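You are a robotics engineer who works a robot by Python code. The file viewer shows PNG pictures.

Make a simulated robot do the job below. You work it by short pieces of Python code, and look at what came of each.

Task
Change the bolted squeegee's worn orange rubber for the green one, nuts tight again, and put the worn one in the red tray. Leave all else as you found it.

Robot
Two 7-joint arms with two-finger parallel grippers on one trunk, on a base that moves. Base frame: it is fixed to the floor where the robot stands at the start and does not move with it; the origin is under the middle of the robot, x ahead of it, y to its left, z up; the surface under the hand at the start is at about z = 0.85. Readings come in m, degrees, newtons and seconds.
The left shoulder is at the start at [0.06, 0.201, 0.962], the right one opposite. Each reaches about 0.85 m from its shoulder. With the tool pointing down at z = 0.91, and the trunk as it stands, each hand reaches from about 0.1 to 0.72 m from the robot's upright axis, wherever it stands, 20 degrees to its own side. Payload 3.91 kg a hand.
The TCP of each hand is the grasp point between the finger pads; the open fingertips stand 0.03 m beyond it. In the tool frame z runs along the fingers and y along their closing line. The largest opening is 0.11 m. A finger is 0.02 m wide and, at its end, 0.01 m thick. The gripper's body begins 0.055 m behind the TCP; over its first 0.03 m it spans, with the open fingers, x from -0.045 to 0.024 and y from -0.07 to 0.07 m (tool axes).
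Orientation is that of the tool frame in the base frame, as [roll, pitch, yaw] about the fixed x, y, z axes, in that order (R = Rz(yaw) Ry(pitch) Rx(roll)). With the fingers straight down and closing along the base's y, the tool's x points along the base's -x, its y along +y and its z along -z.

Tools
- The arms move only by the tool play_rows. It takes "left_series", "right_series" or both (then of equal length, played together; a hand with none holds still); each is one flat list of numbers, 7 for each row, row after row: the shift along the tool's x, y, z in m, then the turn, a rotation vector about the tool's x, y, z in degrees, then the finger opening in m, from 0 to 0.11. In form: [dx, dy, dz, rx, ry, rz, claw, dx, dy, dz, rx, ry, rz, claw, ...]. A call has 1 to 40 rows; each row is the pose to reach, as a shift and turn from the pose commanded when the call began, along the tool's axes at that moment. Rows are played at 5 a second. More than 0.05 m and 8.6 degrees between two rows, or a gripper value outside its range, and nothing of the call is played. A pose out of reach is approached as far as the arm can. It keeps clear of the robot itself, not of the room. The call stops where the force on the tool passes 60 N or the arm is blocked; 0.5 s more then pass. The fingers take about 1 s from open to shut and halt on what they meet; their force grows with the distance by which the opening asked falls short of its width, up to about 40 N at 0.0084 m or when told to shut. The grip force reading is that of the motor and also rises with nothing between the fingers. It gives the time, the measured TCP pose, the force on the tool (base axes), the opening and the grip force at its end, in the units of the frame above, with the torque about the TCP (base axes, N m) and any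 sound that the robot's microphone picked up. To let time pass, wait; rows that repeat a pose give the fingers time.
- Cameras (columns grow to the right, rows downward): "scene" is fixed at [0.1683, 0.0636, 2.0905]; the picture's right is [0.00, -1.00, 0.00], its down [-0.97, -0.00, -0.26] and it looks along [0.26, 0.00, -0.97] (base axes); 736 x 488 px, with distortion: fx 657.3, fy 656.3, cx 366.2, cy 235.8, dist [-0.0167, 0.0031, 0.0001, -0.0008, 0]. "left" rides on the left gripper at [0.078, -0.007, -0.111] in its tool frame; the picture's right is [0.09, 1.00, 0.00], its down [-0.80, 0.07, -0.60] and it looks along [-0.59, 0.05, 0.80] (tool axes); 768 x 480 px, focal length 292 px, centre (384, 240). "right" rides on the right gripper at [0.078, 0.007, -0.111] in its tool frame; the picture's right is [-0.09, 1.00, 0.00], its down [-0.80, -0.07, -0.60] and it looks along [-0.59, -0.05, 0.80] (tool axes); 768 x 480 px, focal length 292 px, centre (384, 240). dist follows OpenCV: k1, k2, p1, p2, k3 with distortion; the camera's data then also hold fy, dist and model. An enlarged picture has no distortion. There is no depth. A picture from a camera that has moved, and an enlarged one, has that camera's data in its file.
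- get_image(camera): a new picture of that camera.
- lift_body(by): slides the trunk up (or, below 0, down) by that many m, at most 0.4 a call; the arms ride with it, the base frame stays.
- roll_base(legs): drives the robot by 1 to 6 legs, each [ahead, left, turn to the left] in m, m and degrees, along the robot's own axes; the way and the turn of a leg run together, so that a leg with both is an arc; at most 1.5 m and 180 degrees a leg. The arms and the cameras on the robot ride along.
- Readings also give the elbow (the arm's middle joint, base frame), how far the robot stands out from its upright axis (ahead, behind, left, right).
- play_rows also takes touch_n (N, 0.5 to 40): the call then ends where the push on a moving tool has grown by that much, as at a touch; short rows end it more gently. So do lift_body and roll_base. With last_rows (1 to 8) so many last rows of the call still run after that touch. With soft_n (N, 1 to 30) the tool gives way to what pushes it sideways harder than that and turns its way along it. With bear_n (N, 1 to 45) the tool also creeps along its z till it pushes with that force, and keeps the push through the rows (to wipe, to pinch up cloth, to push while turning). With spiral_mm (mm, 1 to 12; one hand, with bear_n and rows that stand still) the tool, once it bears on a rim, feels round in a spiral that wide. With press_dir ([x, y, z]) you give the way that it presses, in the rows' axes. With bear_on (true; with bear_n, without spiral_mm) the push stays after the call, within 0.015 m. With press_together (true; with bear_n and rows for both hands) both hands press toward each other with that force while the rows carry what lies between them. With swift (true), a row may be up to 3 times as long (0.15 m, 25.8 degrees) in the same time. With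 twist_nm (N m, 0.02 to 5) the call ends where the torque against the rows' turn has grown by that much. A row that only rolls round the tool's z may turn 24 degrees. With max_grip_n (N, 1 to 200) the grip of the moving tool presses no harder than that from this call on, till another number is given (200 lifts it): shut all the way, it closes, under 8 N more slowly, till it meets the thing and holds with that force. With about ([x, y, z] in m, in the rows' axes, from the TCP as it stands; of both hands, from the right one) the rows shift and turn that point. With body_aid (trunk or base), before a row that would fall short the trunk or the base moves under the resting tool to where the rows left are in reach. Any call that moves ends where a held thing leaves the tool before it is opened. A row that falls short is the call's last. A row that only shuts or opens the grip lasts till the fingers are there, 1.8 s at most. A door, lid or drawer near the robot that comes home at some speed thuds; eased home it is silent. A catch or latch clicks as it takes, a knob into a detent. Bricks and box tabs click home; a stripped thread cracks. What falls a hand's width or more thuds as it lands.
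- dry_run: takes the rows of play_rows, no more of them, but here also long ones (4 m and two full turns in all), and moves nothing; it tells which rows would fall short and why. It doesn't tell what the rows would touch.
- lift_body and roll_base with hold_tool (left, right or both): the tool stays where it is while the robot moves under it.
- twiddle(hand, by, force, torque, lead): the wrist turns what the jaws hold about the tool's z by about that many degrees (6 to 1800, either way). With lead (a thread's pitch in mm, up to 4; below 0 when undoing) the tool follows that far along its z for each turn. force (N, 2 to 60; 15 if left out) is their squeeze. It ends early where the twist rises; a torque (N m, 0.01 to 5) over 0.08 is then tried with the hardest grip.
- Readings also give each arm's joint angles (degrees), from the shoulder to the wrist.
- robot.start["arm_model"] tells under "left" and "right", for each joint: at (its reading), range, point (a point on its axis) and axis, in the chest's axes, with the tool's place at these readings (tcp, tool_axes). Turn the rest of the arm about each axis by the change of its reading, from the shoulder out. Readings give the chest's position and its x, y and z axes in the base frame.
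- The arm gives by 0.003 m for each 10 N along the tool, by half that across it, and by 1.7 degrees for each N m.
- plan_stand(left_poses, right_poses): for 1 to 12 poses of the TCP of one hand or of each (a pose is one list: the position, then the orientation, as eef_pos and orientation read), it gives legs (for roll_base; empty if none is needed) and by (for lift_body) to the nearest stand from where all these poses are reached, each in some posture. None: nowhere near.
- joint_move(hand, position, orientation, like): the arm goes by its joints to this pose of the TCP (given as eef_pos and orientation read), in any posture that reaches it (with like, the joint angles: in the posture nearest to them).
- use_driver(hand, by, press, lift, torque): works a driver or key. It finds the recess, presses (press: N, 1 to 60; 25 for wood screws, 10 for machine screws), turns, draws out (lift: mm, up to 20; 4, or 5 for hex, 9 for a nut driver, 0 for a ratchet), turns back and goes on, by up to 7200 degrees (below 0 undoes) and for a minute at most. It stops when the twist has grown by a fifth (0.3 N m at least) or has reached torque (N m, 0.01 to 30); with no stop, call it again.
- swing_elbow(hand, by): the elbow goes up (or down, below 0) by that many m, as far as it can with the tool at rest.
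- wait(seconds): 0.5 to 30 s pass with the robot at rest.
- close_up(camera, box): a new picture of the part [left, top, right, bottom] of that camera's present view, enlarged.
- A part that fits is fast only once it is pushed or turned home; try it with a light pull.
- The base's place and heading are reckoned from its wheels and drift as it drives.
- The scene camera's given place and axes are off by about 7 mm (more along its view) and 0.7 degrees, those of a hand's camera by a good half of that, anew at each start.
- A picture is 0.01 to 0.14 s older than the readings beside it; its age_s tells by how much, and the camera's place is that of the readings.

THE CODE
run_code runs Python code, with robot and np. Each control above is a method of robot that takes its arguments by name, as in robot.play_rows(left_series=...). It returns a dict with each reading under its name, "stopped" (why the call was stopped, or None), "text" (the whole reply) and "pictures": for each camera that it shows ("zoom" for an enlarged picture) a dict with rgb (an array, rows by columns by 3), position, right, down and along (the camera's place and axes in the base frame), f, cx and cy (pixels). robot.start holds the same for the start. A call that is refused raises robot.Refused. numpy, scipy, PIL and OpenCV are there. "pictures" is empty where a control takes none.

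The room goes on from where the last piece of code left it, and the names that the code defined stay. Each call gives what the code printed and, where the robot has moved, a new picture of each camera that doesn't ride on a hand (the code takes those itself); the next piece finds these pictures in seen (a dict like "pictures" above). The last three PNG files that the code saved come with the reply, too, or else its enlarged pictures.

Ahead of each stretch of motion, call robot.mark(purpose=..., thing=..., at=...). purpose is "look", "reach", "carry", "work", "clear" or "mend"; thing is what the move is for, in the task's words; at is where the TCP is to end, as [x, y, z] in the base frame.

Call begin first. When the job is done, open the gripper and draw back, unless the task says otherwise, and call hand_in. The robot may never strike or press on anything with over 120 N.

Request:
begin()

```text
The code runs in /workdir/runs/start0.
t: 0.0
left_eef_pos: [0.374, 0.3362, 1.0148]
left_orientation: [180.0, -0.2, -180.0]
left_force: [0.4, -0.4, 0.3]
left_torque: [0.0, 0.03, -0.01]
left_finger_gap: 0.1099
left_grip_force: 0.1
left_joint angles: [7.4, 1.0, 0.5, 98.0, -20.3, 79.2, -3.3]
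left_elbow: [0.0665, 0.3188, 1.2803]
right_eef_pos: [0.4407, -0.0648, 1.0704]
right_orientation: [-179.9, -0.2, 180.0]
right_force: [1.5, 0.8, -0.3]
right_torque: [0.03, -0.02, 0.0]
right_finger_gap: 0.1099
right_grip_force: 0.1
right_joint angles: [-40.0, 24.6, -12.3, 76.6, -12.5, 89.0, 29.6]
right_elbow: [0.1678, -0.2214, 1.2814]
trunk travel left (down, up): [-0.406, 0.184]
robot x, y, heading: [-0.001, 0.0016, 0.0]
stands out: [0.491, 0.287, 0.407, 0.298]
chest position: [0.0008, 0.0006, 0.9625]
chest axes: [[1.0, 0.0, -0.0014], [0.0, 1.0, -0.0006], [0.0014, 0.0006, 1.0]]
at 0 s; pictures: scene
```

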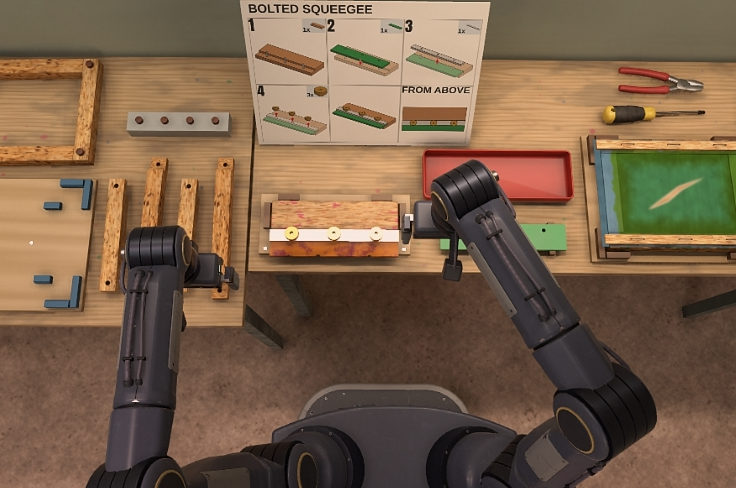

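```python
from PIL import Image
def save(p,n):
    Image.fromarray(p['rgb']).save(n)
print(robot.start.keys())
r=robot.close_up(camera='scene',box=[235,0,495,150]); save(r['pictures']['zoom'],'a.png')
r=robot.close_up(camera='scene',box=[250,170,430,280]); save(r['pictures']['zoom'],'b.png'); zs=r['pictures']['zoom']
print({k:v for k,v in zs.items() if k!='rgb'}, zs['rgb'].shape)
r=robot.close_up(camera='scene',box=[410,135,600,275]); save(r['pictures']['zoom'],'c.png')
print(robot.start['arm_model'])
```

```text
dict_keys(['stopped', 'text', 't', 'left_eef_pos', 'left_orientation', 'left_force', 'left_torque', 'left_finger_gap', 'left_grip_force', 'left_joint angles', 'left_elbow', 'right_eef_pos', 'right_orientation', 'right_force', 'right_torque', 'right_finger_gap', 'right_grip_force', 'right_joint angles', 'right_elbow', 'trunk travel left (down, up)', 'robot x, y, heading', 'stands out', 'chest position', 'chest axes', 'pictures', 'arm_model'])
{'position': array([0.1683, 0.0636, 2.0905]), 'right': array([ 0.0019, -1.    ,  0.    ]), 'down': array([-0.9661, -0.0018, -0.2582]), 'along': array([ 2.582e-01,  5.000e-04, -9.661e-01]), 'f': 2687.2, 'cx': 474.9, 'cy': 287.3, 'age_s': 0.093} (486, 736, 3)
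{'left': {'at': [7.41, 1.03, 0.54, 97.97, -20.28, 79.17, -3.35], 'range': [[-129.0, 129.0], [-84.0, 118.0], [-147.0, 147.0], [2.0, 152.0], [-164.0, 164.0], [-115.0, 115.0], [-172.0, 172.0]], 'point': [[0.0589, 0.1457, -0.1508], [0.0586, 0.2008, 0.0004], [0.0603, 0.2357, 0.0956], [0.0642, 0.3172, 0.3177], [0.1622, 0.323, 0.2991], [0.3703, 0.3352, 0.2597], [0.3704, 0.3352, 0.1897]], 'axis': [[-0.0013, 0.3423, 0.9396], [-0.1286, 0.9317, -0.3396], [-0.0165, -0.3445, -0.9387], [-0.1193, 0.9328, -0.3402], [-0.9809, -0.0576, 0.186], [-0.0585, 0.9983, 0.0005], [-0.0019, -0.0006, 1.0]], 'slides': [False, False, False, False, False, False, False], 'tcp': [0.3706, 0.3353, 0.0547], 'tool_axes': [[-1.0, -0.0001, -0.0019], [-0.0001, 1.0, 0.0006], [0.0019, 0.0006, -1.0]]}, 'right': {'at': [-40.0, 24.57, -12.29, 76.64, -12.5, 89.04, 29.64], 'range': [[-129.0, 129.0], [-84.0, 118.0], [-147.0, 147.0], [2.0, 152.0], [-164.0, 164.0], [-115.0, 115.0], [-172.0, 172.0]], 'point': [[0.0589, -0.1467, -0.151], [0.0586, -0.202, 0.0002], [0.0908, -0.2082, 0.0961], [0.1658, -0.2228, 0.3201], [0.2526, -0.1734, 0.3186], [0.437, -0.0685, 0.3154], [0.4371, -0.0684, 0.2454]], 'axis': [[0.0013, 0.3435, -0.9392], [-0.6432, 0.7194, 0.2622], [0.3171, -0.0614, 0.9464], [-0.48, 0.8502, 0.216], [0.8691, 0.4945, -0.0149], [-0.4945, 0.8692, -0.0003], [0.0018, 0.0006, -1.0]], 'slides': [False, False, False, False, False, False, False], 'tcp': [0.4373, -0.0684, 0.1104], 'tool_axes': [[-1.0, 0.0, -0.0018], [0.0, 1.0, 0.0006], [0.0018, 0.0006, -1.0]]}}
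at 0 s; pictures: a.png, b.png, c.png
```

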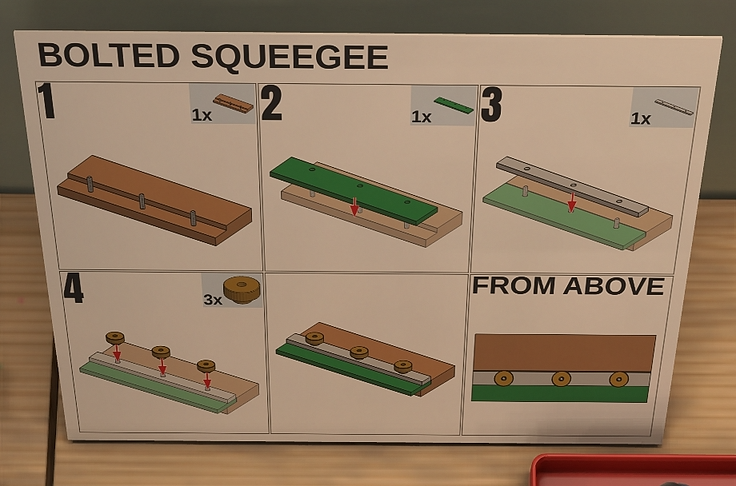

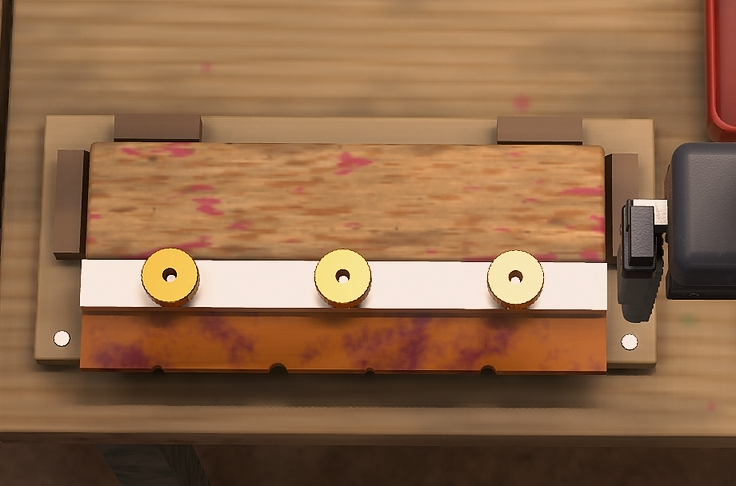

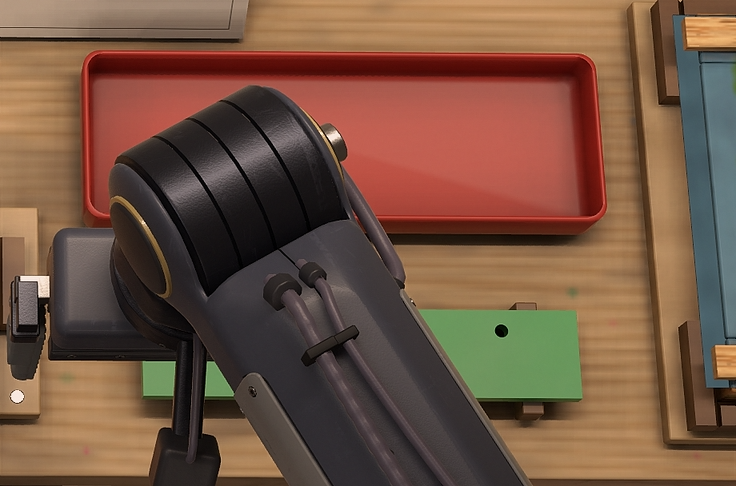

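```python
r=robot.get_image(camera='right'); R0=r['pictures']['right']; save(R0,'a.png')
r=robot.get_image(camera='left'); L0=r['pictures']['left']; save(L0,'b.png')
r=robot.get_image(camera='scene'); S0=r['pictures']['scene']
print({k:v for k,v in R0.items() if k!='rgb'})
print({k:v for k,v in L0.items() if k!='rgb'})
print({k:v for k,v in S0.items() if k!='rgb'})
r=robot.close_up(camera='scene',box=[245,20,405,140]); save(r['pictures']['zoom'],'c.png')
```

```text
{'position': array([ 0.3628, -0.0589,  1.1811]), 'right': array([ 0.0884,  0.9961, -0.    ]), 'down': array([ 0.8018, -0.0711,  0.5934]), 'along': array([ 0.591 , -0.0524, -0.8049]), 'f': 291.7, 'cx': 384.0, 'cy': 240.0, 'age_s': 0.025}
{'position': array([0.2958, 0.3301, 1.1261]), 'right': array([-8.860e-02,  9.961e-01,  2.000e-04]), 'down': array([0.8012, 0.0712, 0.5941]), 'along': array([ 0.5917,  0.0528, -0.8044]), 'f': 291.7, 'cx': 384.0, 'cy': 240.0, 'age_s': 0.038}
{'position': array([0.1683, 0.0636, 2.0905]), 'right': array([ 0.0019, -1.    ,  0.    ]), 'down': array([-0.9661, -0.0018, -0.2582]), 'along': array([ 2.582e-01,  5.000e-04, -9.661e-01]), 'f': 657.3, 'cx': 366.2, 'cy': 235.8, 'fy': 656.3, 'dist': array([-0.0167,  0.0031,  0.0001, -0.0008,  0.    ]), 'model': 'radial', 'age_s': 0.093}
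at 0 s; pictures: a.png, b.png, c.png
```

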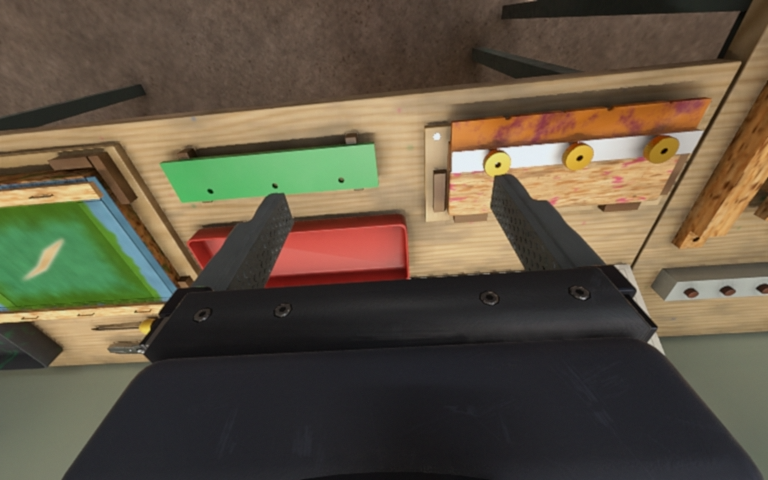

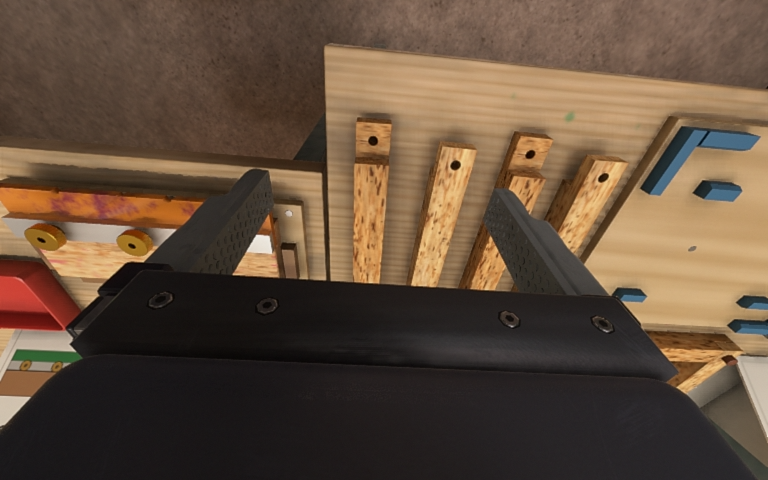

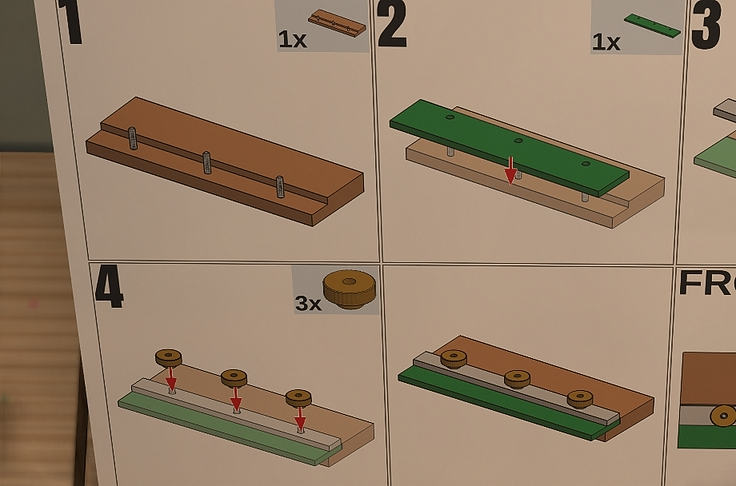

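```python
r=robot.close_up(camera='right',box=[410,70,730,250]); zr=r['pictures']['zoom']; save(zr,'a.png')
r=robot.close_up(camera='right',box=[145,110,405,240]); zr2=r['pictures']['zoom']; save(zr2,'b.png')
r=robot.close_up(camera='left',box=[0,140,320,320]); zl=r['pictures']['zoom']; save(zl,'c.png')
for z in (zr,zr2,zl): print(z['rgb'].shape,z['f'],z['cx'],z['cy'])
```

```text
(480, 768, 3) 700.1 -62.4 432.0
(480, 768, 3) 861.6 706.0 432.0
(480, 768, 3) 700.1 921.6 264.0
at 0 s; pictures: a.png, b.png, c.png
```

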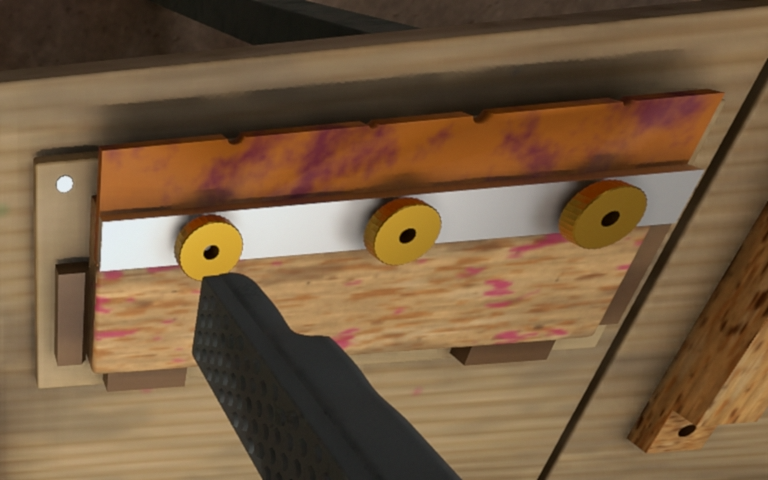

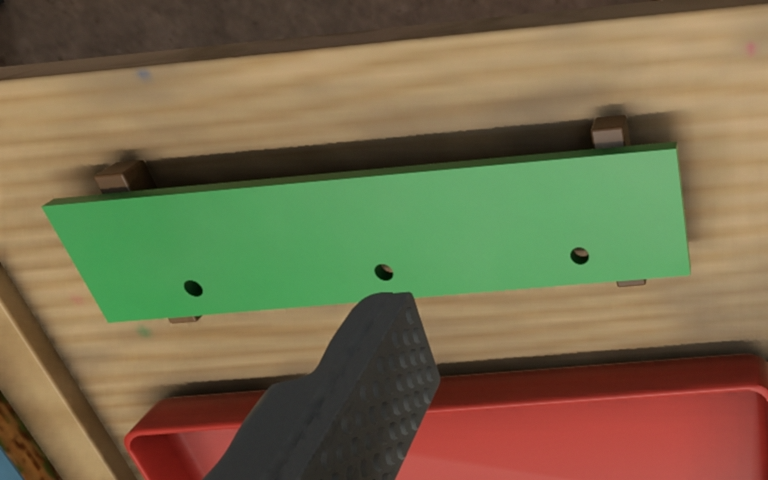

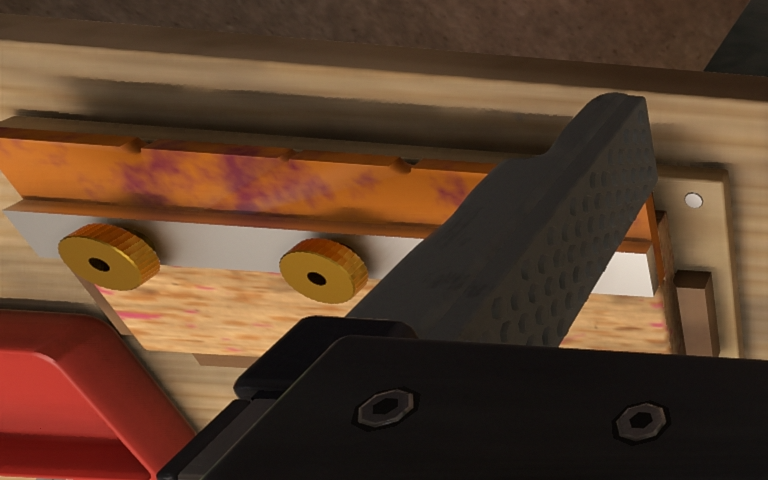

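```python
def ray(p,u,v):
    d=p['along']+p['right']*(u-p['cx'])/p['f']+p['down']*(v-p['cy'])/p.get('fy',p['f'])
    return np.array(p['position']),d/np.linalg.norm(d)
def tri(*obs):
    A=np.zeros((3,3));b=np.zeros(3);rs=[]
    for p,u,v in obs:
        o,d=ray(p,u,v);M=np.eye(3)-np.outer(d,d);A+=M;b+=M@o;rs.append((o,M))
    x=np.linalg.solve(A,b)
    return x.round(4),[round(float(np.linalg.norm(M@(x-o)))*1000,1) for o,M in rs]
def onz(p,u,v,z):
    o,d=ray(p,u,v);return (o+d*(z-o[2])/d[2]).round(4)
def proj(p,x):
    d=np.array(x)-p['position'];a=d@p['along']
    return np.array([p['cx']+p['f']*(d@p['right'])/a,p['cy']+p.get('fy',p['f'])*(d@p['down'])/a])
print('nutR',tri((zs,516,277),(zr,211,252),(zl,99,264)),tri((zr,211,252),(zl,99,264)))
print('nutM',tri((zs,343,276),(zr,407,236),(zl,316,278)),tri((zr,407,236),(zl,316,278)))
print('nutL',tri((zs,170,274),(zr,610,218)))
print('screwR',tri((zs,629.5,342),(zr,64.5,184)))
print('screwL',tri((zs,61.5,339),(zl,694,200)))
print('strip R far',tri((zs,606.5,263.5),(zr,101,271)))
print('strip R near',tri((zs,607,310),(zr,102,222),(zl,4,209)),tri((zr,102,222),(zl,4,209)))
print('strip L near',tri((zs,80,306),(zr,704,169),(zl,646,253)),tri((zr,704,169),(zl,646,253)))
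print('strip L far',tri((zs,82,260),(zr,673,223),(zl,653,297)),tri((zr,673,223),(zl,653,297)))
print('rub R near',tri((zs,607,371),(zr,101,151)))
print('rub L near',tri((zs,80,368),(zr,724,94)))
r=robot.close_up(camera='scene',box=[410,135,600,275]); zs2=r['pictures']['zoom']
print('green hole -y',tri((zs2,501,331),(zr2,193,288)))
print('green far -y',tri((zs2,576,311),(zr2,108,322)))
print('green near -y',tri((zs2,582,399),(zr2,44,206)))
print('green near +y',tri((zs2,143,396),(zr2,677,149)))
```

```text
nutR (array([0.4809, 0.0414, 0.9166]), [7.1, 2.8, 4.6]) (array([0.4779, 0.0388, 0.9166]), [0.7, 0.7])
nutM (array([0.4819, 0.1185, 0.9148]), [7.8, 3.1, 5.2]) (array([0.4788, 0.1149, 0.915 ]), [0.6, 0.6])
nutL (array([0.489 , 0.2047, 0.9004]), [3.4, 3.4])
screwR (array([ 0.472 , -0.0088,  0.8451]), [2.3, 2.3])
screwL (array([0.4624, 0.2524, 0.8746]), [6.8, 6.8])
strip R far (array([0.5027, 0.0037, 0.8768]), [1.9, 1.9])
strip R near (array([4.697e-01, 5.000e-04, 9.022e-01]), [6.4, 2.2, 4.4]) (array([ 0.467 , -0.0016,  0.902 ]), [1.2, 1.2])
strip L near (array([0.4724, 0.239 , 0.8966]), [8.3, 2.9, 6.0]) (array([0.4689, 0.2345, 0.8975]), [0.5, 0.5])
strip L far (array([0.4947, 0.2388, 0.8965]), [8.2, 3.3, 5.8]) (array([0.4911, 0.2342, 0.8976]), [0.0, 0.0])
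rub R near (array([0.4517, 0.003 , 0.8701]), [2.4, 2.4])
rub L near (array([0.4501, 0.2471, 0.8782]), [3.1, 3.1])
green hole -y (array([ 0.506, -0.28 ,  0.865]), [1.8, 1.8])
green far -y (array([ 0.5181, -0.3229,  0.8642]), [1.5, 1.5])
green near -y (array([ 0.4671, -0.3217,  0.8652]), [1.4, 1.4])
green near +y (array([ 0.4792, -0.082 ,  0.8244]), [1.0, 1.0])
at 0 s; pictures: 012_zoom.png
```

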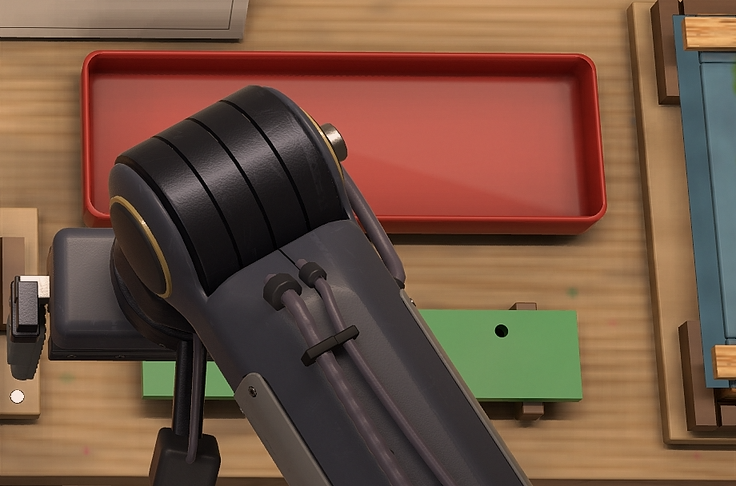

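```python
r=robot.close_up(camera='scene',box=[322,88,402,140]); save(r['pictures']['zoom'],'a.png')
r=robot.close_up(camera='right',box=[415,110,543,230]); zr3=r['pictures']['zoom']; save(zr3,'b.png')
r=robot.close_up(camera='left',box=[220,195,348,290]); zl3=r['pictures']['zoom']; save(zl3,'c.png')
```

```text
at 0 s; pictures: a.png, b.png, c.png
```

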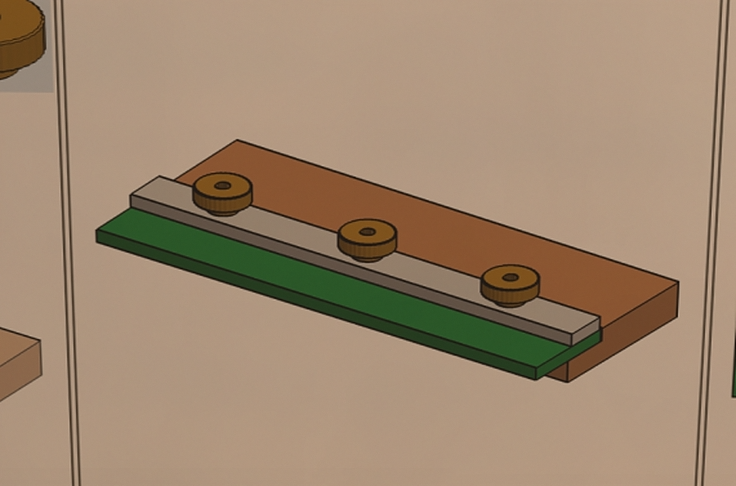

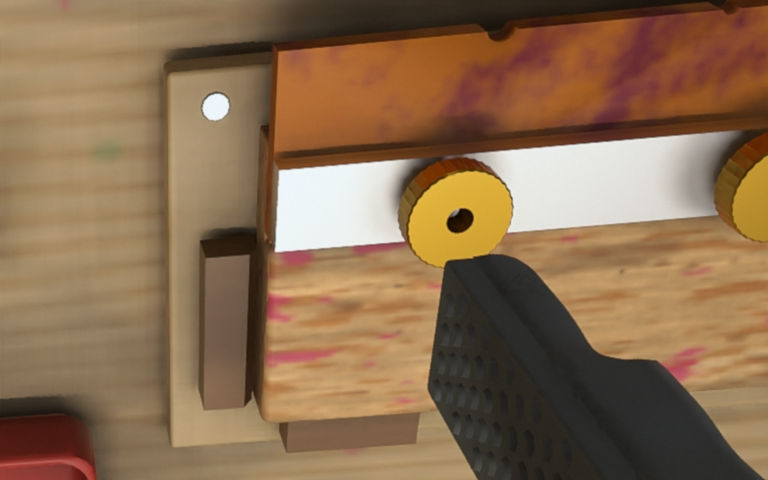

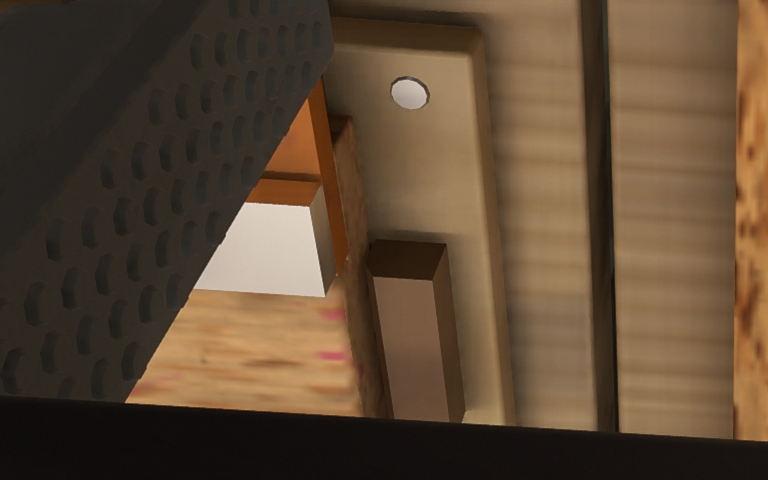

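```python
r=robot.close_up(camera='left',box=[200,150,328,230]); f1=r['pictures']['zoom']; save(f1,'a.png')
r=robot.close_up(camera='left',box=[440,170,568,250]); f2=r['pictures']['zoom']; save(f2,'b.png')
from scipy.spatial.transform import Rotation as Rot
def RM(o): return Rot.from_euler('xyz',o,degrees=True).as_matrix()
print({k:v for k,v in r.items() if k!='pictures'})
st=robot.start
P=np.array(st['left_eef_pos']);Rm=RM(st['left_orientation'])
for s,f in((-1,f1),(1,f2)):
    for x in(0.01,0,-0.01):
        print(s,x,proj(f,P+Rm@np.array([x,s*0.055,0.03])).round(1))
print(Rm.T@(L0['position']-P), Rm.T@L0['right'],Rm.T@L0['down'],Rm.T@L0['along'])
```

```text
{'stopped': None, 'text': '6.00 times; it has an f, cx and cy of its own', '6.00 times; it has an f, cx and cy of its own': ''}
-1 0.01 [470.6 160.1]
-1 0 [484.7 263.4]
-1 -0.01 [497.7 359.2]
1 0.01 [274.3 141.4]
1 0 [242.6 237.3]
1 -0.01 [213.  326.5]
[ 0.07858803 -0.0061     -0.11102635] [8.86001583e-02 9.96100000e-01 1.09272934e-04] [-0.79912132  0.0712     -0.59689309] [-0.59450428  0.0528      0.80232968]
at 0 s; pictures: a.png, b.png
```

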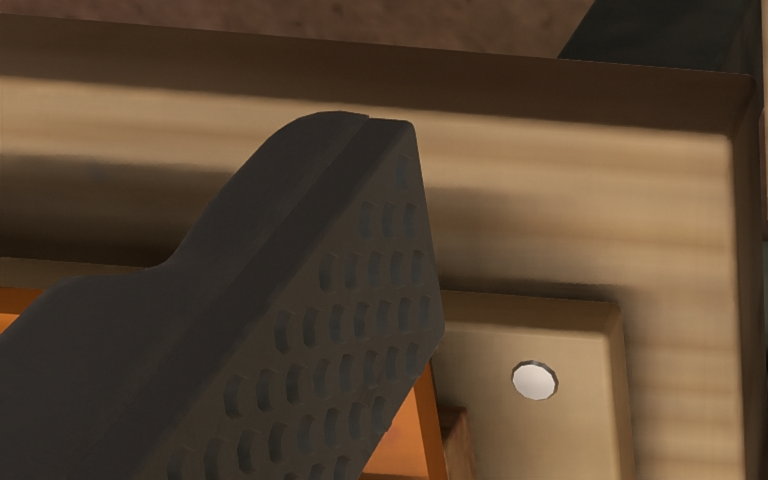

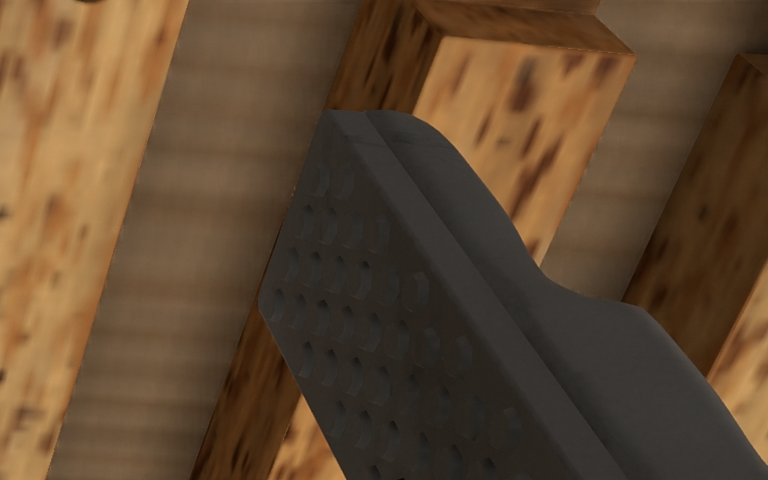

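```python
r=robot.close_up(camera='right',box=[220,175,348,255]); f3=r['pictures']['zoom']; save(f3,'a.png')
r=robot.close_up(camera='right',box=[440,155,568,235]); f4=r['pictures']['zoom']; save(f4,'b.png')
P=np.array(st['right_eef_pos']);Rm=RM(st['right_orientation'])
for s,f in((-1,f3),(1,f4)):
    for x in(0.01,0,-0.01):
        print(s,x,proj(f,P+Rm@np.array([x,s*0.055,0.03])).round(1))
print(Rm.T@(R0['position']-P), Rm.T@R0['right'],Rm.T@R0['down'],Rm.T@R0['along'])
```

```text
-1 0.01 [371.7 113.4]
-1 0 [403.6 209.7]
-1 -0.01 [433.3 299.2]
1 0.01 [300.6 131. ]
1 0 [286.4 234.6]
1 -0.01 [273.2 330.7]
[ 0.07828594  0.00570726 -0.11043753] [-0.08839946  0.99609794 -0.00204709] [-0.79972376 -0.07214045 -0.59607019] [-0.59380602 -0.05099871  0.80292235]
at 0 s; pictures: a.png, b.png
```

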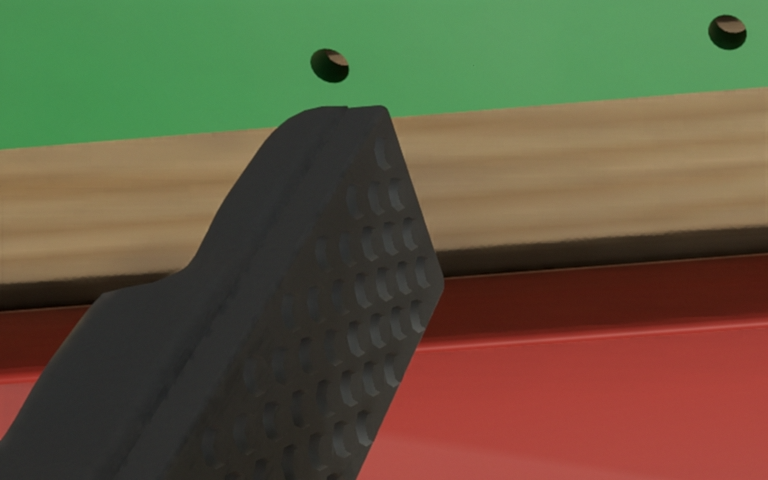

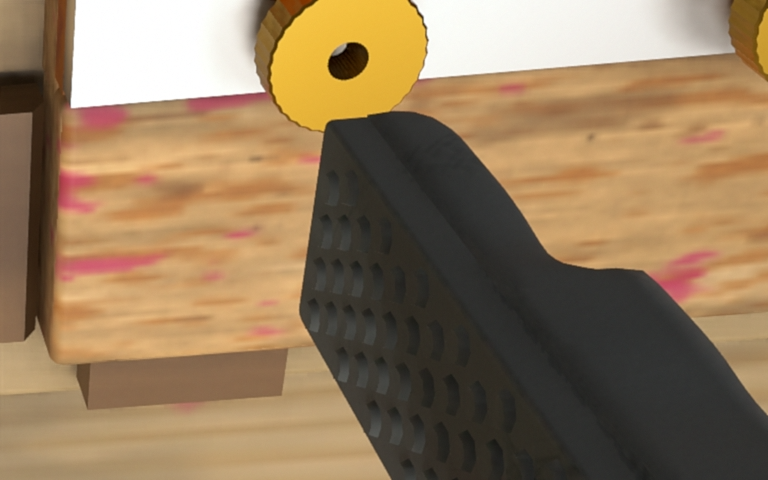

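```python
from scipy.optimize import least_squares
DEL={'left':np.zeros(6),'right':np.zeros(6),'scene':np.zeros(6)}
def corr(p,cam,d=None):
    d=DEL[cam] if d is None else d
    A=np.stack([p['right'],p['down'],p['along']],1)
    q=dict(p); q['position']=np.array(p['position'])+A@d[:3]
    B=A@Rot.from_rotvec(d[3:]).as_matrix()
    q['right'],q['down'],q['along']=B.T
    return q
def toolpt(st,h,x): return np.array(st[h+'_eef_pos'])+RM(st[h+'_orientation'])@np.array(x)
# known points: (pic,cam,u,v,xyz)
KN=[]
for (f,h,s,uv1,uv2) in[(f1,'left',-1,(413,121),(445,336)),(f2,'left',1,(326,110),(257,306)),(f3,'right',-1,(386,106),(445,289)),(f4,'right',1,(328,121),(299,315))]:
    KN.append((f,h,*uv1,toolpt(st,h,[0.01,s*0.055,0.03])))
    KN.append((f,h,*uv2,toolpt(st,h,[-0.01,s*0.055,0.03])))
OB={
'nutR':[(zs,'scene',516,277),(zr,'right',211,252),(zl,'left',99,264),(f4,'right',348.5,60.5)],
'nutM':[(zs,'scene',343,276),(zr,'right',407,236),(zl,'left',316,278)],
'nutL':[(zs,'scene',170,274.5),(zr,'right',610,218)],
'scrR':[(zs,'scene',629.5,342),(zr3,'right',216,106.5)],
'scrL':[(zs,'scene',61.5,339),(f1,'left',534.5,382)],
'sRf':[(zs,'scene',606.5,263.5),(zr3,'right',275,251)],
'sRn':[(zs,'scene',607,310),(zr3,'right',277.5,169.5),(zl,'left',4,209)],
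'sLn':[(zs,'scene',80,306),(zr,'right',704,169),(zl3,'left',309,206)],
'sLf':[(zs,'scene',82,260),(zr,'right',673,223),(zl3,'left',325,296)],
'rRn':[(zs,'scene',607,371),(zr3,'right',277,51)],
'rLn':[(zs,'scene',80,368),(zr,'right',724,94)],
'gh3':[(zs2,'scene',501,331),(zr2,'right',193,288)],
'gRf':[(zs2,'scene',576,311),(zr2,'right',108,322)],
'gRn':[(zs2,'scene',582,399),(zr2,'right',44,206)],
'gLn':[(zs2,'scene',143,396),(zr2,'right',677,149)],
}
SAMEZ=[['nutR','nutM','nutL'],['scrR','scrL'],['sRf','sRn','sLn','sLf'],['rRn','rLn'],['gh3','gRf','gRn','gLn']]
def bundle(verbose=True):
    names=list(OB);cams=['left','right','scene']
    X0=[tri(*[(corr(p,c),u,v) for p,c,u,v in OB[n]])[0] for n in names]
    x0=np.concatenate([DEL[c] for c in cams]+X0)
    def res(x,det=False):
        D={c:x[6*i:6*i+6] for i,c in enumerate(cams)};X=dict(zip(names,x[18:].reshape(-1,3)));r=[];dd=[]
        for c in cams:
            k=1 if c=='scene' else 0.6
            r+=list(D[c]/(k*np.array([.006,.006,.012,.011,.011,.011])))
        def e(p,c,u,v,Y):
            q=corr(p,c,D[c]);dist=np.linalg.norm(Y-q['position'])
            return (proj(q,Y)-[u,v])/p['f']*((Y-q['position'])@q['along'])
        for p,c,u,v,Y in KN:
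            ee=e(p,c,u,v,Y);r+=list(ee/0.0004);dd.append(('kn',c,ee))
        for n in names:
            for p,c,u,v in OB[n]:
                ee=e(p,c,u,v,X[n]);r+=list(ee/0.0004);dd.append((n,c,ee))
        for g in SAMEZ:
            z=np.array([X[n][2] for n in g]);r+=list((z-z.mean())/0.0002)
        return dd if det else np.array(r)
    s=least_squares(res,x0,x_scale=0.001)
    for i,c in enumerate(cams): DEL[c]=s.x[6*i:6*i+6]
    X=dict(zip(names,s.x[18:].reshape(-1,3)))
    if verbose:
        for c in cams: print(c,(DEL[c][:3]*1000).round(1),np.degrees(DEL[c][3:]).round(2))
        for n in names: print(n,X[n].round(4))
        print([(n,c,(e*1000).round(1).tolist()) for n,c,e in res(s.x,True) if np.abs(e).max()>0.0005])
    return X
X=bundle()
```

```text
left [ 0.1  0.7 12.4] [-0.01 -0.01  0.11]
right [-0.9  0.6  1.5] [-0.06 -0.3   0.06]
scene [ 1.6  2.4 22.4] [-0.12  0.21 -0.21]
nutR [0.4844 0.0399 0.9068]
nutM [0.4846 0.1172 0.9067]
nutL [0.4846 0.1947 0.9067]
scrR [ 0.4656 -0.0134  0.8628]
scrL [0.4656 0.2487 0.8628]
sRf [ 0.4954 -0.0016  0.8912]
sRn [ 0.4736 -0.0017  0.8912]
sLn [0.4738 0.2367 0.8913]
sLf [0.4958 0.2365 0.8912]
rRn [ 0.4469 -0.0018  0.8838]
rLn [0.4473 0.2365 0.8838]
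gh3 [ 0.5016 -0.2777  0.8724]
gRf [ 0.5132 -0.3193  0.8724]
gRn [ 0.4639 -0.3187  0.8724]
gLn [ 0.4641 -0.0808  0.8724]
[]
at 0 s; pictures: none, as the robot has not moved
```

```python
cs=corr(zs,'scene');cs2=corr(zs2,'scene');cS=corr(S0,'scene')
print('card base',onz(cS,260,144,0.85),onz(cS,468,145,0.85))
print('card top rays',onz(cS,240,0,1.0),onz(cS,240,0,1.1))
print('jig',onz(cs,47,116,0.862),onz(cs,654,120,0.862),onz(cs,35,361,0.862),onz(cs,657,365,0.862))
print('wood far',onz(cs,92,144,0.884),'bench edge',onz(cs,300,433,0.85))
print('nut dia',onz(cs,315,276,0.9067),onz(cs,371.5,276,0.9067))
print('tray near -y',tri((cs2,604,217),(corr(zr2,'right'),127,436)))
for uv in[(84,52),(594,54),(84,217),(607,219)]: print('tray',onz(cs2,*uv,0.88))
cl=corr(zl3,'left'); print('wood near edge',onz(cl,331,120,0.877),onz(cl,331,120,0.875))
DOWN=RM([180,0,180])
def Rz(a): return Rot.from_euler('z',a,degrees=True).as_matrix()
def Ry(a): return Rot.from_euler('y',a,degrees=True).as_matrix()
def eul(R): return Rot.from_matrix(R).as_euler('xyz',degrees=True)
H1=np.array([[0,0,1],[1,0,0],[0,1,0]],float)   # tool x=+y, y=+z, z=+x
H2=np.array([[0,0,1],[-1,0,0],[0,-1,0]],float) # tool x=-y, y=-z
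ST=dict(robot.start)
def row(P0,R0_,P,R,g): return list(R0_.T@(np.array(P)-P0))+list(Rot.from_matrix(R0_.T@R).as_rotvec(degrees=True))+[g]
def pose(h): return np.array(ST[h+'_eef_pos']),RM(ST[h+'_orientation'])
P0,Ra=pose('right')
for H in(H1,H2):
    rows=row(P0,Ra,[0.38,-0.03,0.97],H,0.02)+row(P0,Ra,[0.39,0.117,0.881],H,0.02)+row(P0,Ra,[0.434,0.117,0.881],H,0.02)+row(P0,Ra,[0.434,0.117,0.93],H,0.02)+row(P0,Ra,[0.56,-0.19,0.93],Ry(50)@H,0.02)
    print(robot.dry_run(right_series=rows)['text'])
```

```text
card base [0.6828 0.2702 0.85  ] [ 0.6833 -0.1439  0.85  ]
card top rays [0.9072 0.2949 1.    ] [0.8384 0.2731 1.1   ]
jig [0.5741 0.2604 0.862 ] [ 0.5738 -0.0261  0.862 ] [0.4553 0.2606 0.862 ] [ 0.455 -0.026  0.862]
wood far [0.5532 0.2354 0.884 ] bench edge [0.4246 0.1386 0.85  ]
nut dia [0.4845 0.1298 0.9067] [0.4847 0.1045 0.9067]
tray near -y (array([ 0.5669, -0.3375,  0.8754]), [0.5, 0.5])
tray [ 0.6604 -0.0518  0.88  ]
tray [ 0.661  -0.3379  0.88  ]
tray [ 0.5632 -0.05    0.88  ]
tray [ 0.5638 -0.3377  0.88  ]
wood near edge [0.4637 0.2377 0.877 ] [0.465 0.237 0.875]
every row is in reach
every row is in reach
at 0 s; pictures: scene
```

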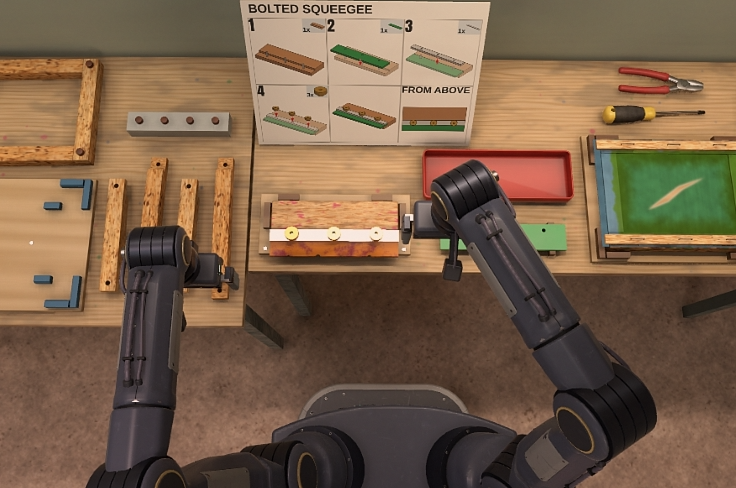

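```python
from scipy.spatial.transform import Slerp
from scipy.ndimage import gaussian_filter1d
GAP={'left':0.11,'right':0.11}
def upd(r,hs=('left','right'),show=True):
    for k,v in r.items():
        if k!='pictures': ST[k]=v
    if show:
        print('t',r.get('t'),'stopped:',r['stopped'])
        for h in hs: print(h,ST[h+'_eef_pos'],ST[h+'_orientation'],'F',ST[h+'_force'],'T',ST[h+'_torque'],'gap',ST[h+'_finger_gap'],ST[h+'_grip_force'],'q',ST[h+'_joint angles'])
        ex={k:v for k,v in r.items() if k not in robot.start}
        if ex: print(ex)
    return r
def path(h,wps,v=0.03,w=6.5,n=None,blend=0.012):
    """wps: list of (pos,R,gap); eased, corner-rounded samples"""
    P0,R0_=pose(h)
    Ps=[P0]+[np.array(a[0],float) for a in wps];Rs=[R0_]+[a[1] for a in wps];Gs=[GAP[h]]+[a[2] for a in wps]
    c=[0]
    for i in range(1,len(Ps)):
        c.append(c[-1]+max(np.linalg.norm(Ps[i]-Ps[i-1])/v,np.degrees(Rot.from_matrix(Rs[i-1].T@Rs[i]).magnitude())/w,1e-3))
    c=np.array(c);N=n or max(2,int(np.ceil(c[-1]*1.25))+1)
    s=np.linspace(0,c[-1],801);Pd=np.stack([np.interp(s,c,[p[k] for p in Ps]) for k in range(3)],1)
    if len(Ps)>2 and blend:
        sg=min(blend/v/(s[1]-s[0]),100);pad=400
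        E=np.concatenate([2*Pd[0]-Pd[pad:0:-1],Pd,2*Pd[-1]-Pd[-2:-pad-2:-1]]);Pd=gaussian_filter1d(E,sg,axis=0,truncate=2.5)[pad:-pad]
    sl=Slerp(c,Rot.from_matrix(np.array(Rs)))
    tt=(np.arange(N)+.5)/N;vel=np.minimum(1,np.minimum(tt,1-tt)/0.2);u=np.clip(np.cumsum(vel)/vel.sum()*c[-1],0,c[-1])
    return [(np.array([np.interp(x,s,Pd[:,k]) for k in range(3)]),sl(x).as_matrix(),float(np.interp(x,c,Gs))) for x in u]
def series(h,pts):
    P0,R0_=pose(h);out=[]
    for p,R,g in pts: out+=row(P0,R0_,p,R,g)
    return [float(x) for x in out]
def play(left=None,right=None,**kw):
    a={}
    if left: a['left_series']=series('left',left)
    if right: a['right_series']=series('right',right)
    r=robot.play_rows(**a,**kw)
    if left: GAP['left']=left[-1][2]
    if right: GAP['right']=right[-1][2]
    return upd(r,[h for h,x in(('left',left),('right',right)) if x])
def go(h,wps,v=0.03,w=6.5,n=None,blend=0.012,**kw): return play(**{h:path(h,wps,v,w,n,blend)},**kw)
def rel(h,rows,**kw):
    r=robot.play_rows(**{h+'_series':[float(x) for a in rows for x in a]},**kw);GAP[h]=rows[-1][6];return upd(r,[h])
def zoom(cam,X,half=64,name=None):
    full=robot.get_image(camera=cam)['pictures'][cam];u,v=proj(corr(full,cam),X);Hh,W=full['rgb'].shape[:2];hv=half*Hh/W
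    u=np.clip(u,half,W-half);v=np.clip(v,hv,Hh-hv)
    z=robot.close_up(camera=cam,box=[int(round(u-half)),int(round(v-hv)),int(round(u-half))+2*half,int(round(v-hv))+int(2*hv)])['pictures']['zoom']
    if name: save(z,name)
    return z
def img(cam,name):
    p=robot.get_image(camera=cam)['pictures'][cam];save(p,name);return p
NUT={'L':np.array([0.4846,0.1947,0.9067]),'M':np.array([0.4845,0.1172,0.9067]),'R':np.array([0.4844,0.0399,0.9067])}
tgt=NUT['L']+[0,0,0.048]
robot.mark(purpose='reach',thing='left nut',at=list(NUT['L']+[0,0,0.02]))
go('left',[(tgt+[0,0,0.03],DOWN,0.048),(tgt,DOWN,0.042)])
L1=img('left','a.png');z1=zoom('left',NUT['L'],64,'b.png');z2=zoom('left',NUT['M'],64,'c.png')
print(proj(corr(z1,'left'),NUT['L']),proj(corr(z2,'left'),NUT['M']))
```

```text
t 3.0 stopped: None
left [0.4831, 0.1947, 0.9563] [179.9, 0.0, -179.8] F [-0.3, 0.2, 0.4] T [0.0, -0.01, -0.02] gap 0.0435 0.1 q [-5.3, 24.7, 6.7, 88.4, -23.7, 72.6, 19.9]
{"left joints allow a turn about the tool's z of": [210.0, -220.0]}
[383.91815478 241.90210519] [382.42321825 238.54164102]
at 3 s; pictures: scene, a.png, b.png, c.png
```

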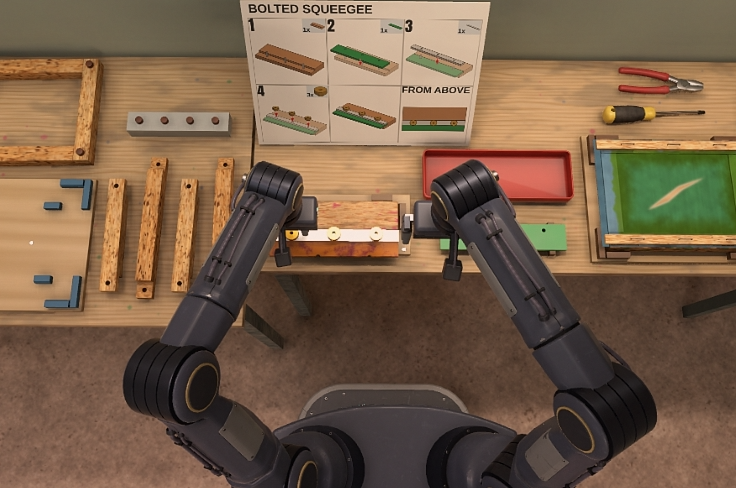

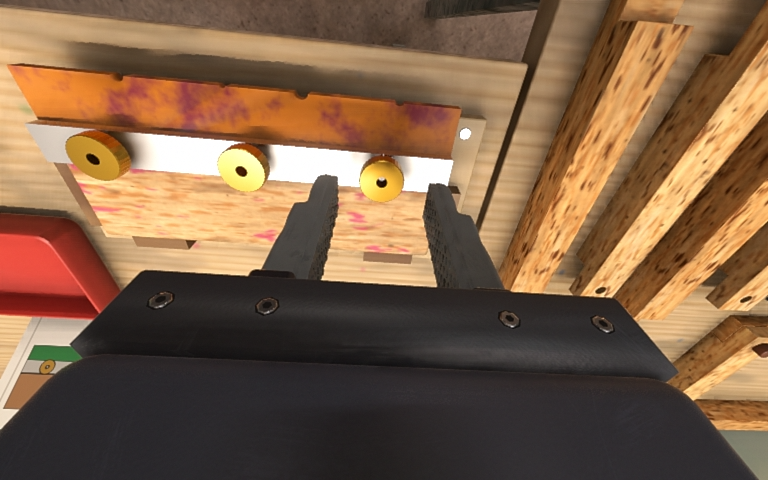

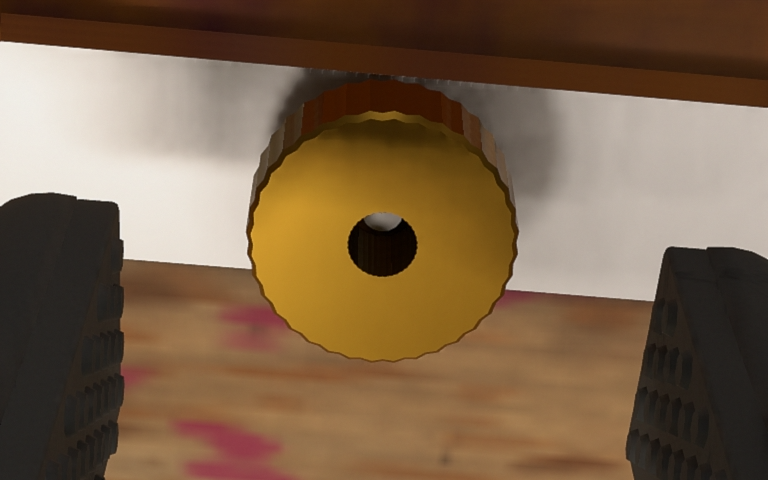

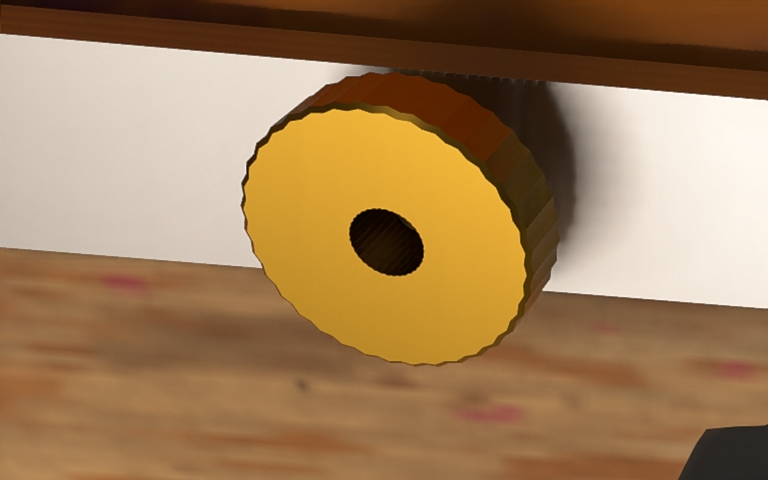

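```python
OB['nutL'].append((z1,'left',382.5,244));OB['nutM'].append((z2,'left',386.5,242))
z3=zoom('left',NUT['R'],64,'b.png');z4=zoom('left',X['sLn']+[-0.008,0.004,-0.005],64,'c.png')
print(onz(corr(z1,'left'),382.5,244,0.9067),onz(corr(z2,'left'),386.5,242,0.9067))
ZG=0.9255
go('left',[([0.4847,0.1946,ZG],DOWN,0.036)],v=0.012)
z5=zoom('left',NUT['L'],64,'a.png');print(proj(corr(z5,'left'),NUT['L']))
```

```text
[0.4848 0.1946 0.9067] [0.4848 0.1175 0.9067]
t 4.4 stopped: None
left [0.4843, 0.1949, 0.9229] [179.9, 0.4, 179.7] F [-0.4, 0.7, 0.0] T [0.02, 0.02, 0.02] gap 0.0368 0.2 q [-4.4, 26.7, 6.0, 91.5, -24.7, 67.2, 20.2]
{"left joints allow a turn about the tool's z of": [210.0, -220.0]}
[385.58877835 241.74676237]
at 4 s; pictures: scene, b.png, c.png, a.png
```

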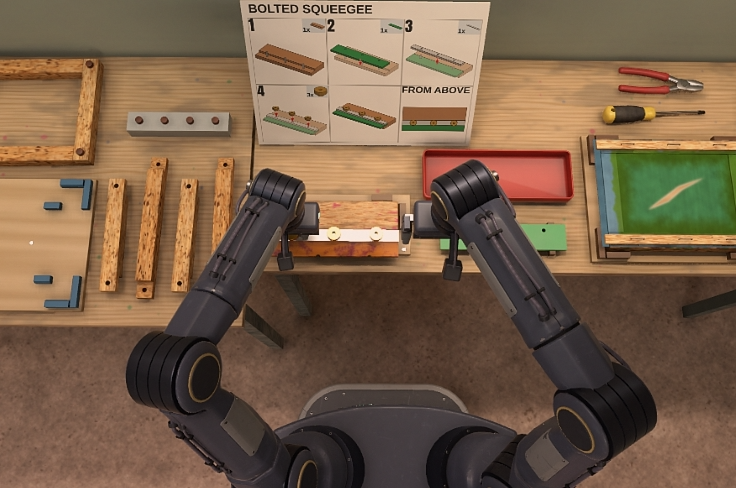

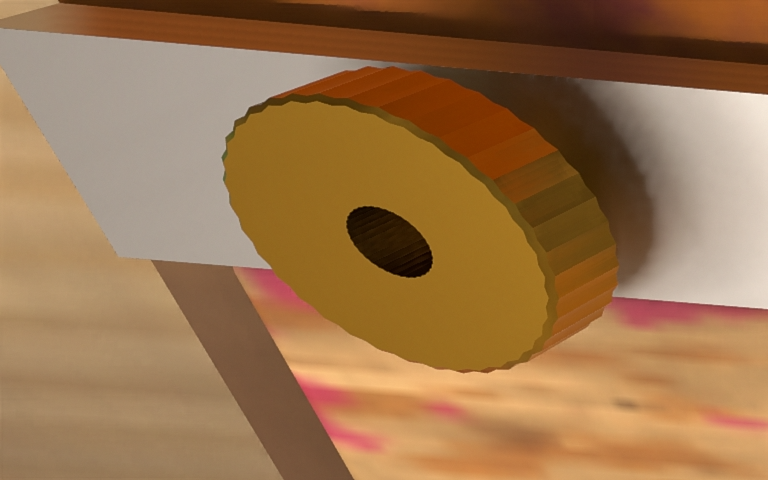

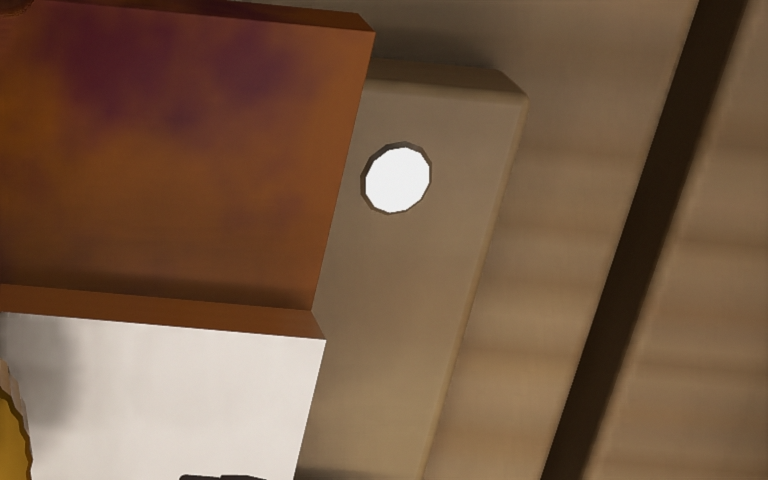

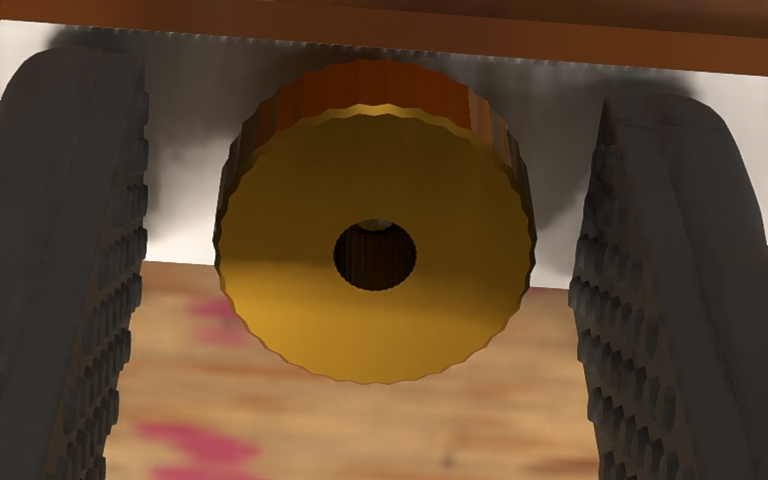

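```python
def mount(h):
    s=1 if h=='left' else -1
    a=np.array([0.0885*s,0.99608,0]);d=np.array([-0.8018,0.0712*s,-0.5934]);d-=a*(a@d);d/=np.linalg.norm(d);a/=np.linalg.norm(a)
    return np.array([0.0779,-0.0069*s,-0.111]),np.stack([a,d,np.cross(a,d)],1)
def picpose(p,h):
    t,A=mount(h);B=np.stack([p['right'],p['down'],p['along']],1);R=Rot.from_matrix(B@A.T).as_matrix()
    return p['position']-R@t,R
for n,p,h in(('L0',L0,'left'),('R0',R0,'right'),('z1',z1,'left'),('z4',z4,'left'),('z5',z5,'left')):
    P,R=picpose(p,h);print(n,P.round(4),eul(R).round(2),p['age_s'])
def fk(h,S=None):
    S=S or ST;m=robot.start['arm_model'][h];q=S[h+'_joint angles'];P=np.array(m['tcp']);R=np.array(m['tool_axes']).T
    for i in range(6,-1,-1):
        ax=np.array(m['axis'][i]);Q=Rot.from_rotvec(ax/np.linalg.norm(ax)*np.radians(q[i]-m['at'][i])).as_matrix();c=np.array(m['point'][i]);P=c+Q@(P-c);R=Q@R
    C=np.array(S['chest axes']).T
    return np.array(S['chest position'])+C@P,C@R
for S in(robot.start,ST):
    P,R=fk('left',S);print(P.round(4),eul(R).round(2),S['chest position'],S['chest axes'],S['robot x, y, heading'])
z6=zoom('left',NUT['L'],64,'a.png');P,R=picpose(z6,'left');print(P.round(4),eul(R).round(2),proj(corr(z6,'left'),NUT['L']))
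z7=zoom('left',NUT['M'],64,'b.png');print(proj(corr(z7,'left'),NUT['M']))
z8=zoom('left',X['sLn']+[-0.008,0.004,-0.005],80,'c.png');print([proj(corr(z8,'left'),X[k]) for k in('sLn','scrL','rLn')])
```

```text
L0 [0.3738 0.337  1.0152] [ 1.7998e+02  5.0000e-02 -1.7999e+02] 0.038
R0 [ 0.4407 -0.0658  1.0701] [ 180.     -0.   -179.99] 0.025
z1 [0.4835 0.1954 0.9565] [ 1.7978e+02  1.1000e-01 -1.7986e+02] 0.036
z4 [0.4835 0.1954 0.9565] [ 1.7978e+02  1.1000e-01 -1.7986e+02] 0.036
z5 [0.4851 0.194  0.926 ] [179.98   0.34 179.62] 0.035
[0.3711 0.3361 1.0164] [ 1.7998e+02 -1.0000e-02 -1.7992e+02] [0.0008, 0.0006, 0.9625] [[1.0, 0.0, -0.0014], [0.0, 1.0, -0.0006], [0.0014, 0.0006, 1.0]] [-0.001, 0.0016, 0.0]
[0.4827 0.1938 0.9258] [179.82   0.34 179.68] [0.0012, 0.0003, 0.9625] [[1.0, 0.0, -0.0019], [0.0, 1.0, -0.0003], [0.0019, 0.0003, 1.0]] [-0.001, 0.0016, 0.0]
[0.4851 0.194  0.926 ] [179.98   0.34 179.62] [385.58877835 241.74676237]
[383.91076565 242.8324622 ]
[array([337.42566614, 330.84622548]), array([397.98561826, 170.01712952]), array([386.90301329,  46.5021705 ])]
at 4 s; pictures: a.png, b.png, c.png
```

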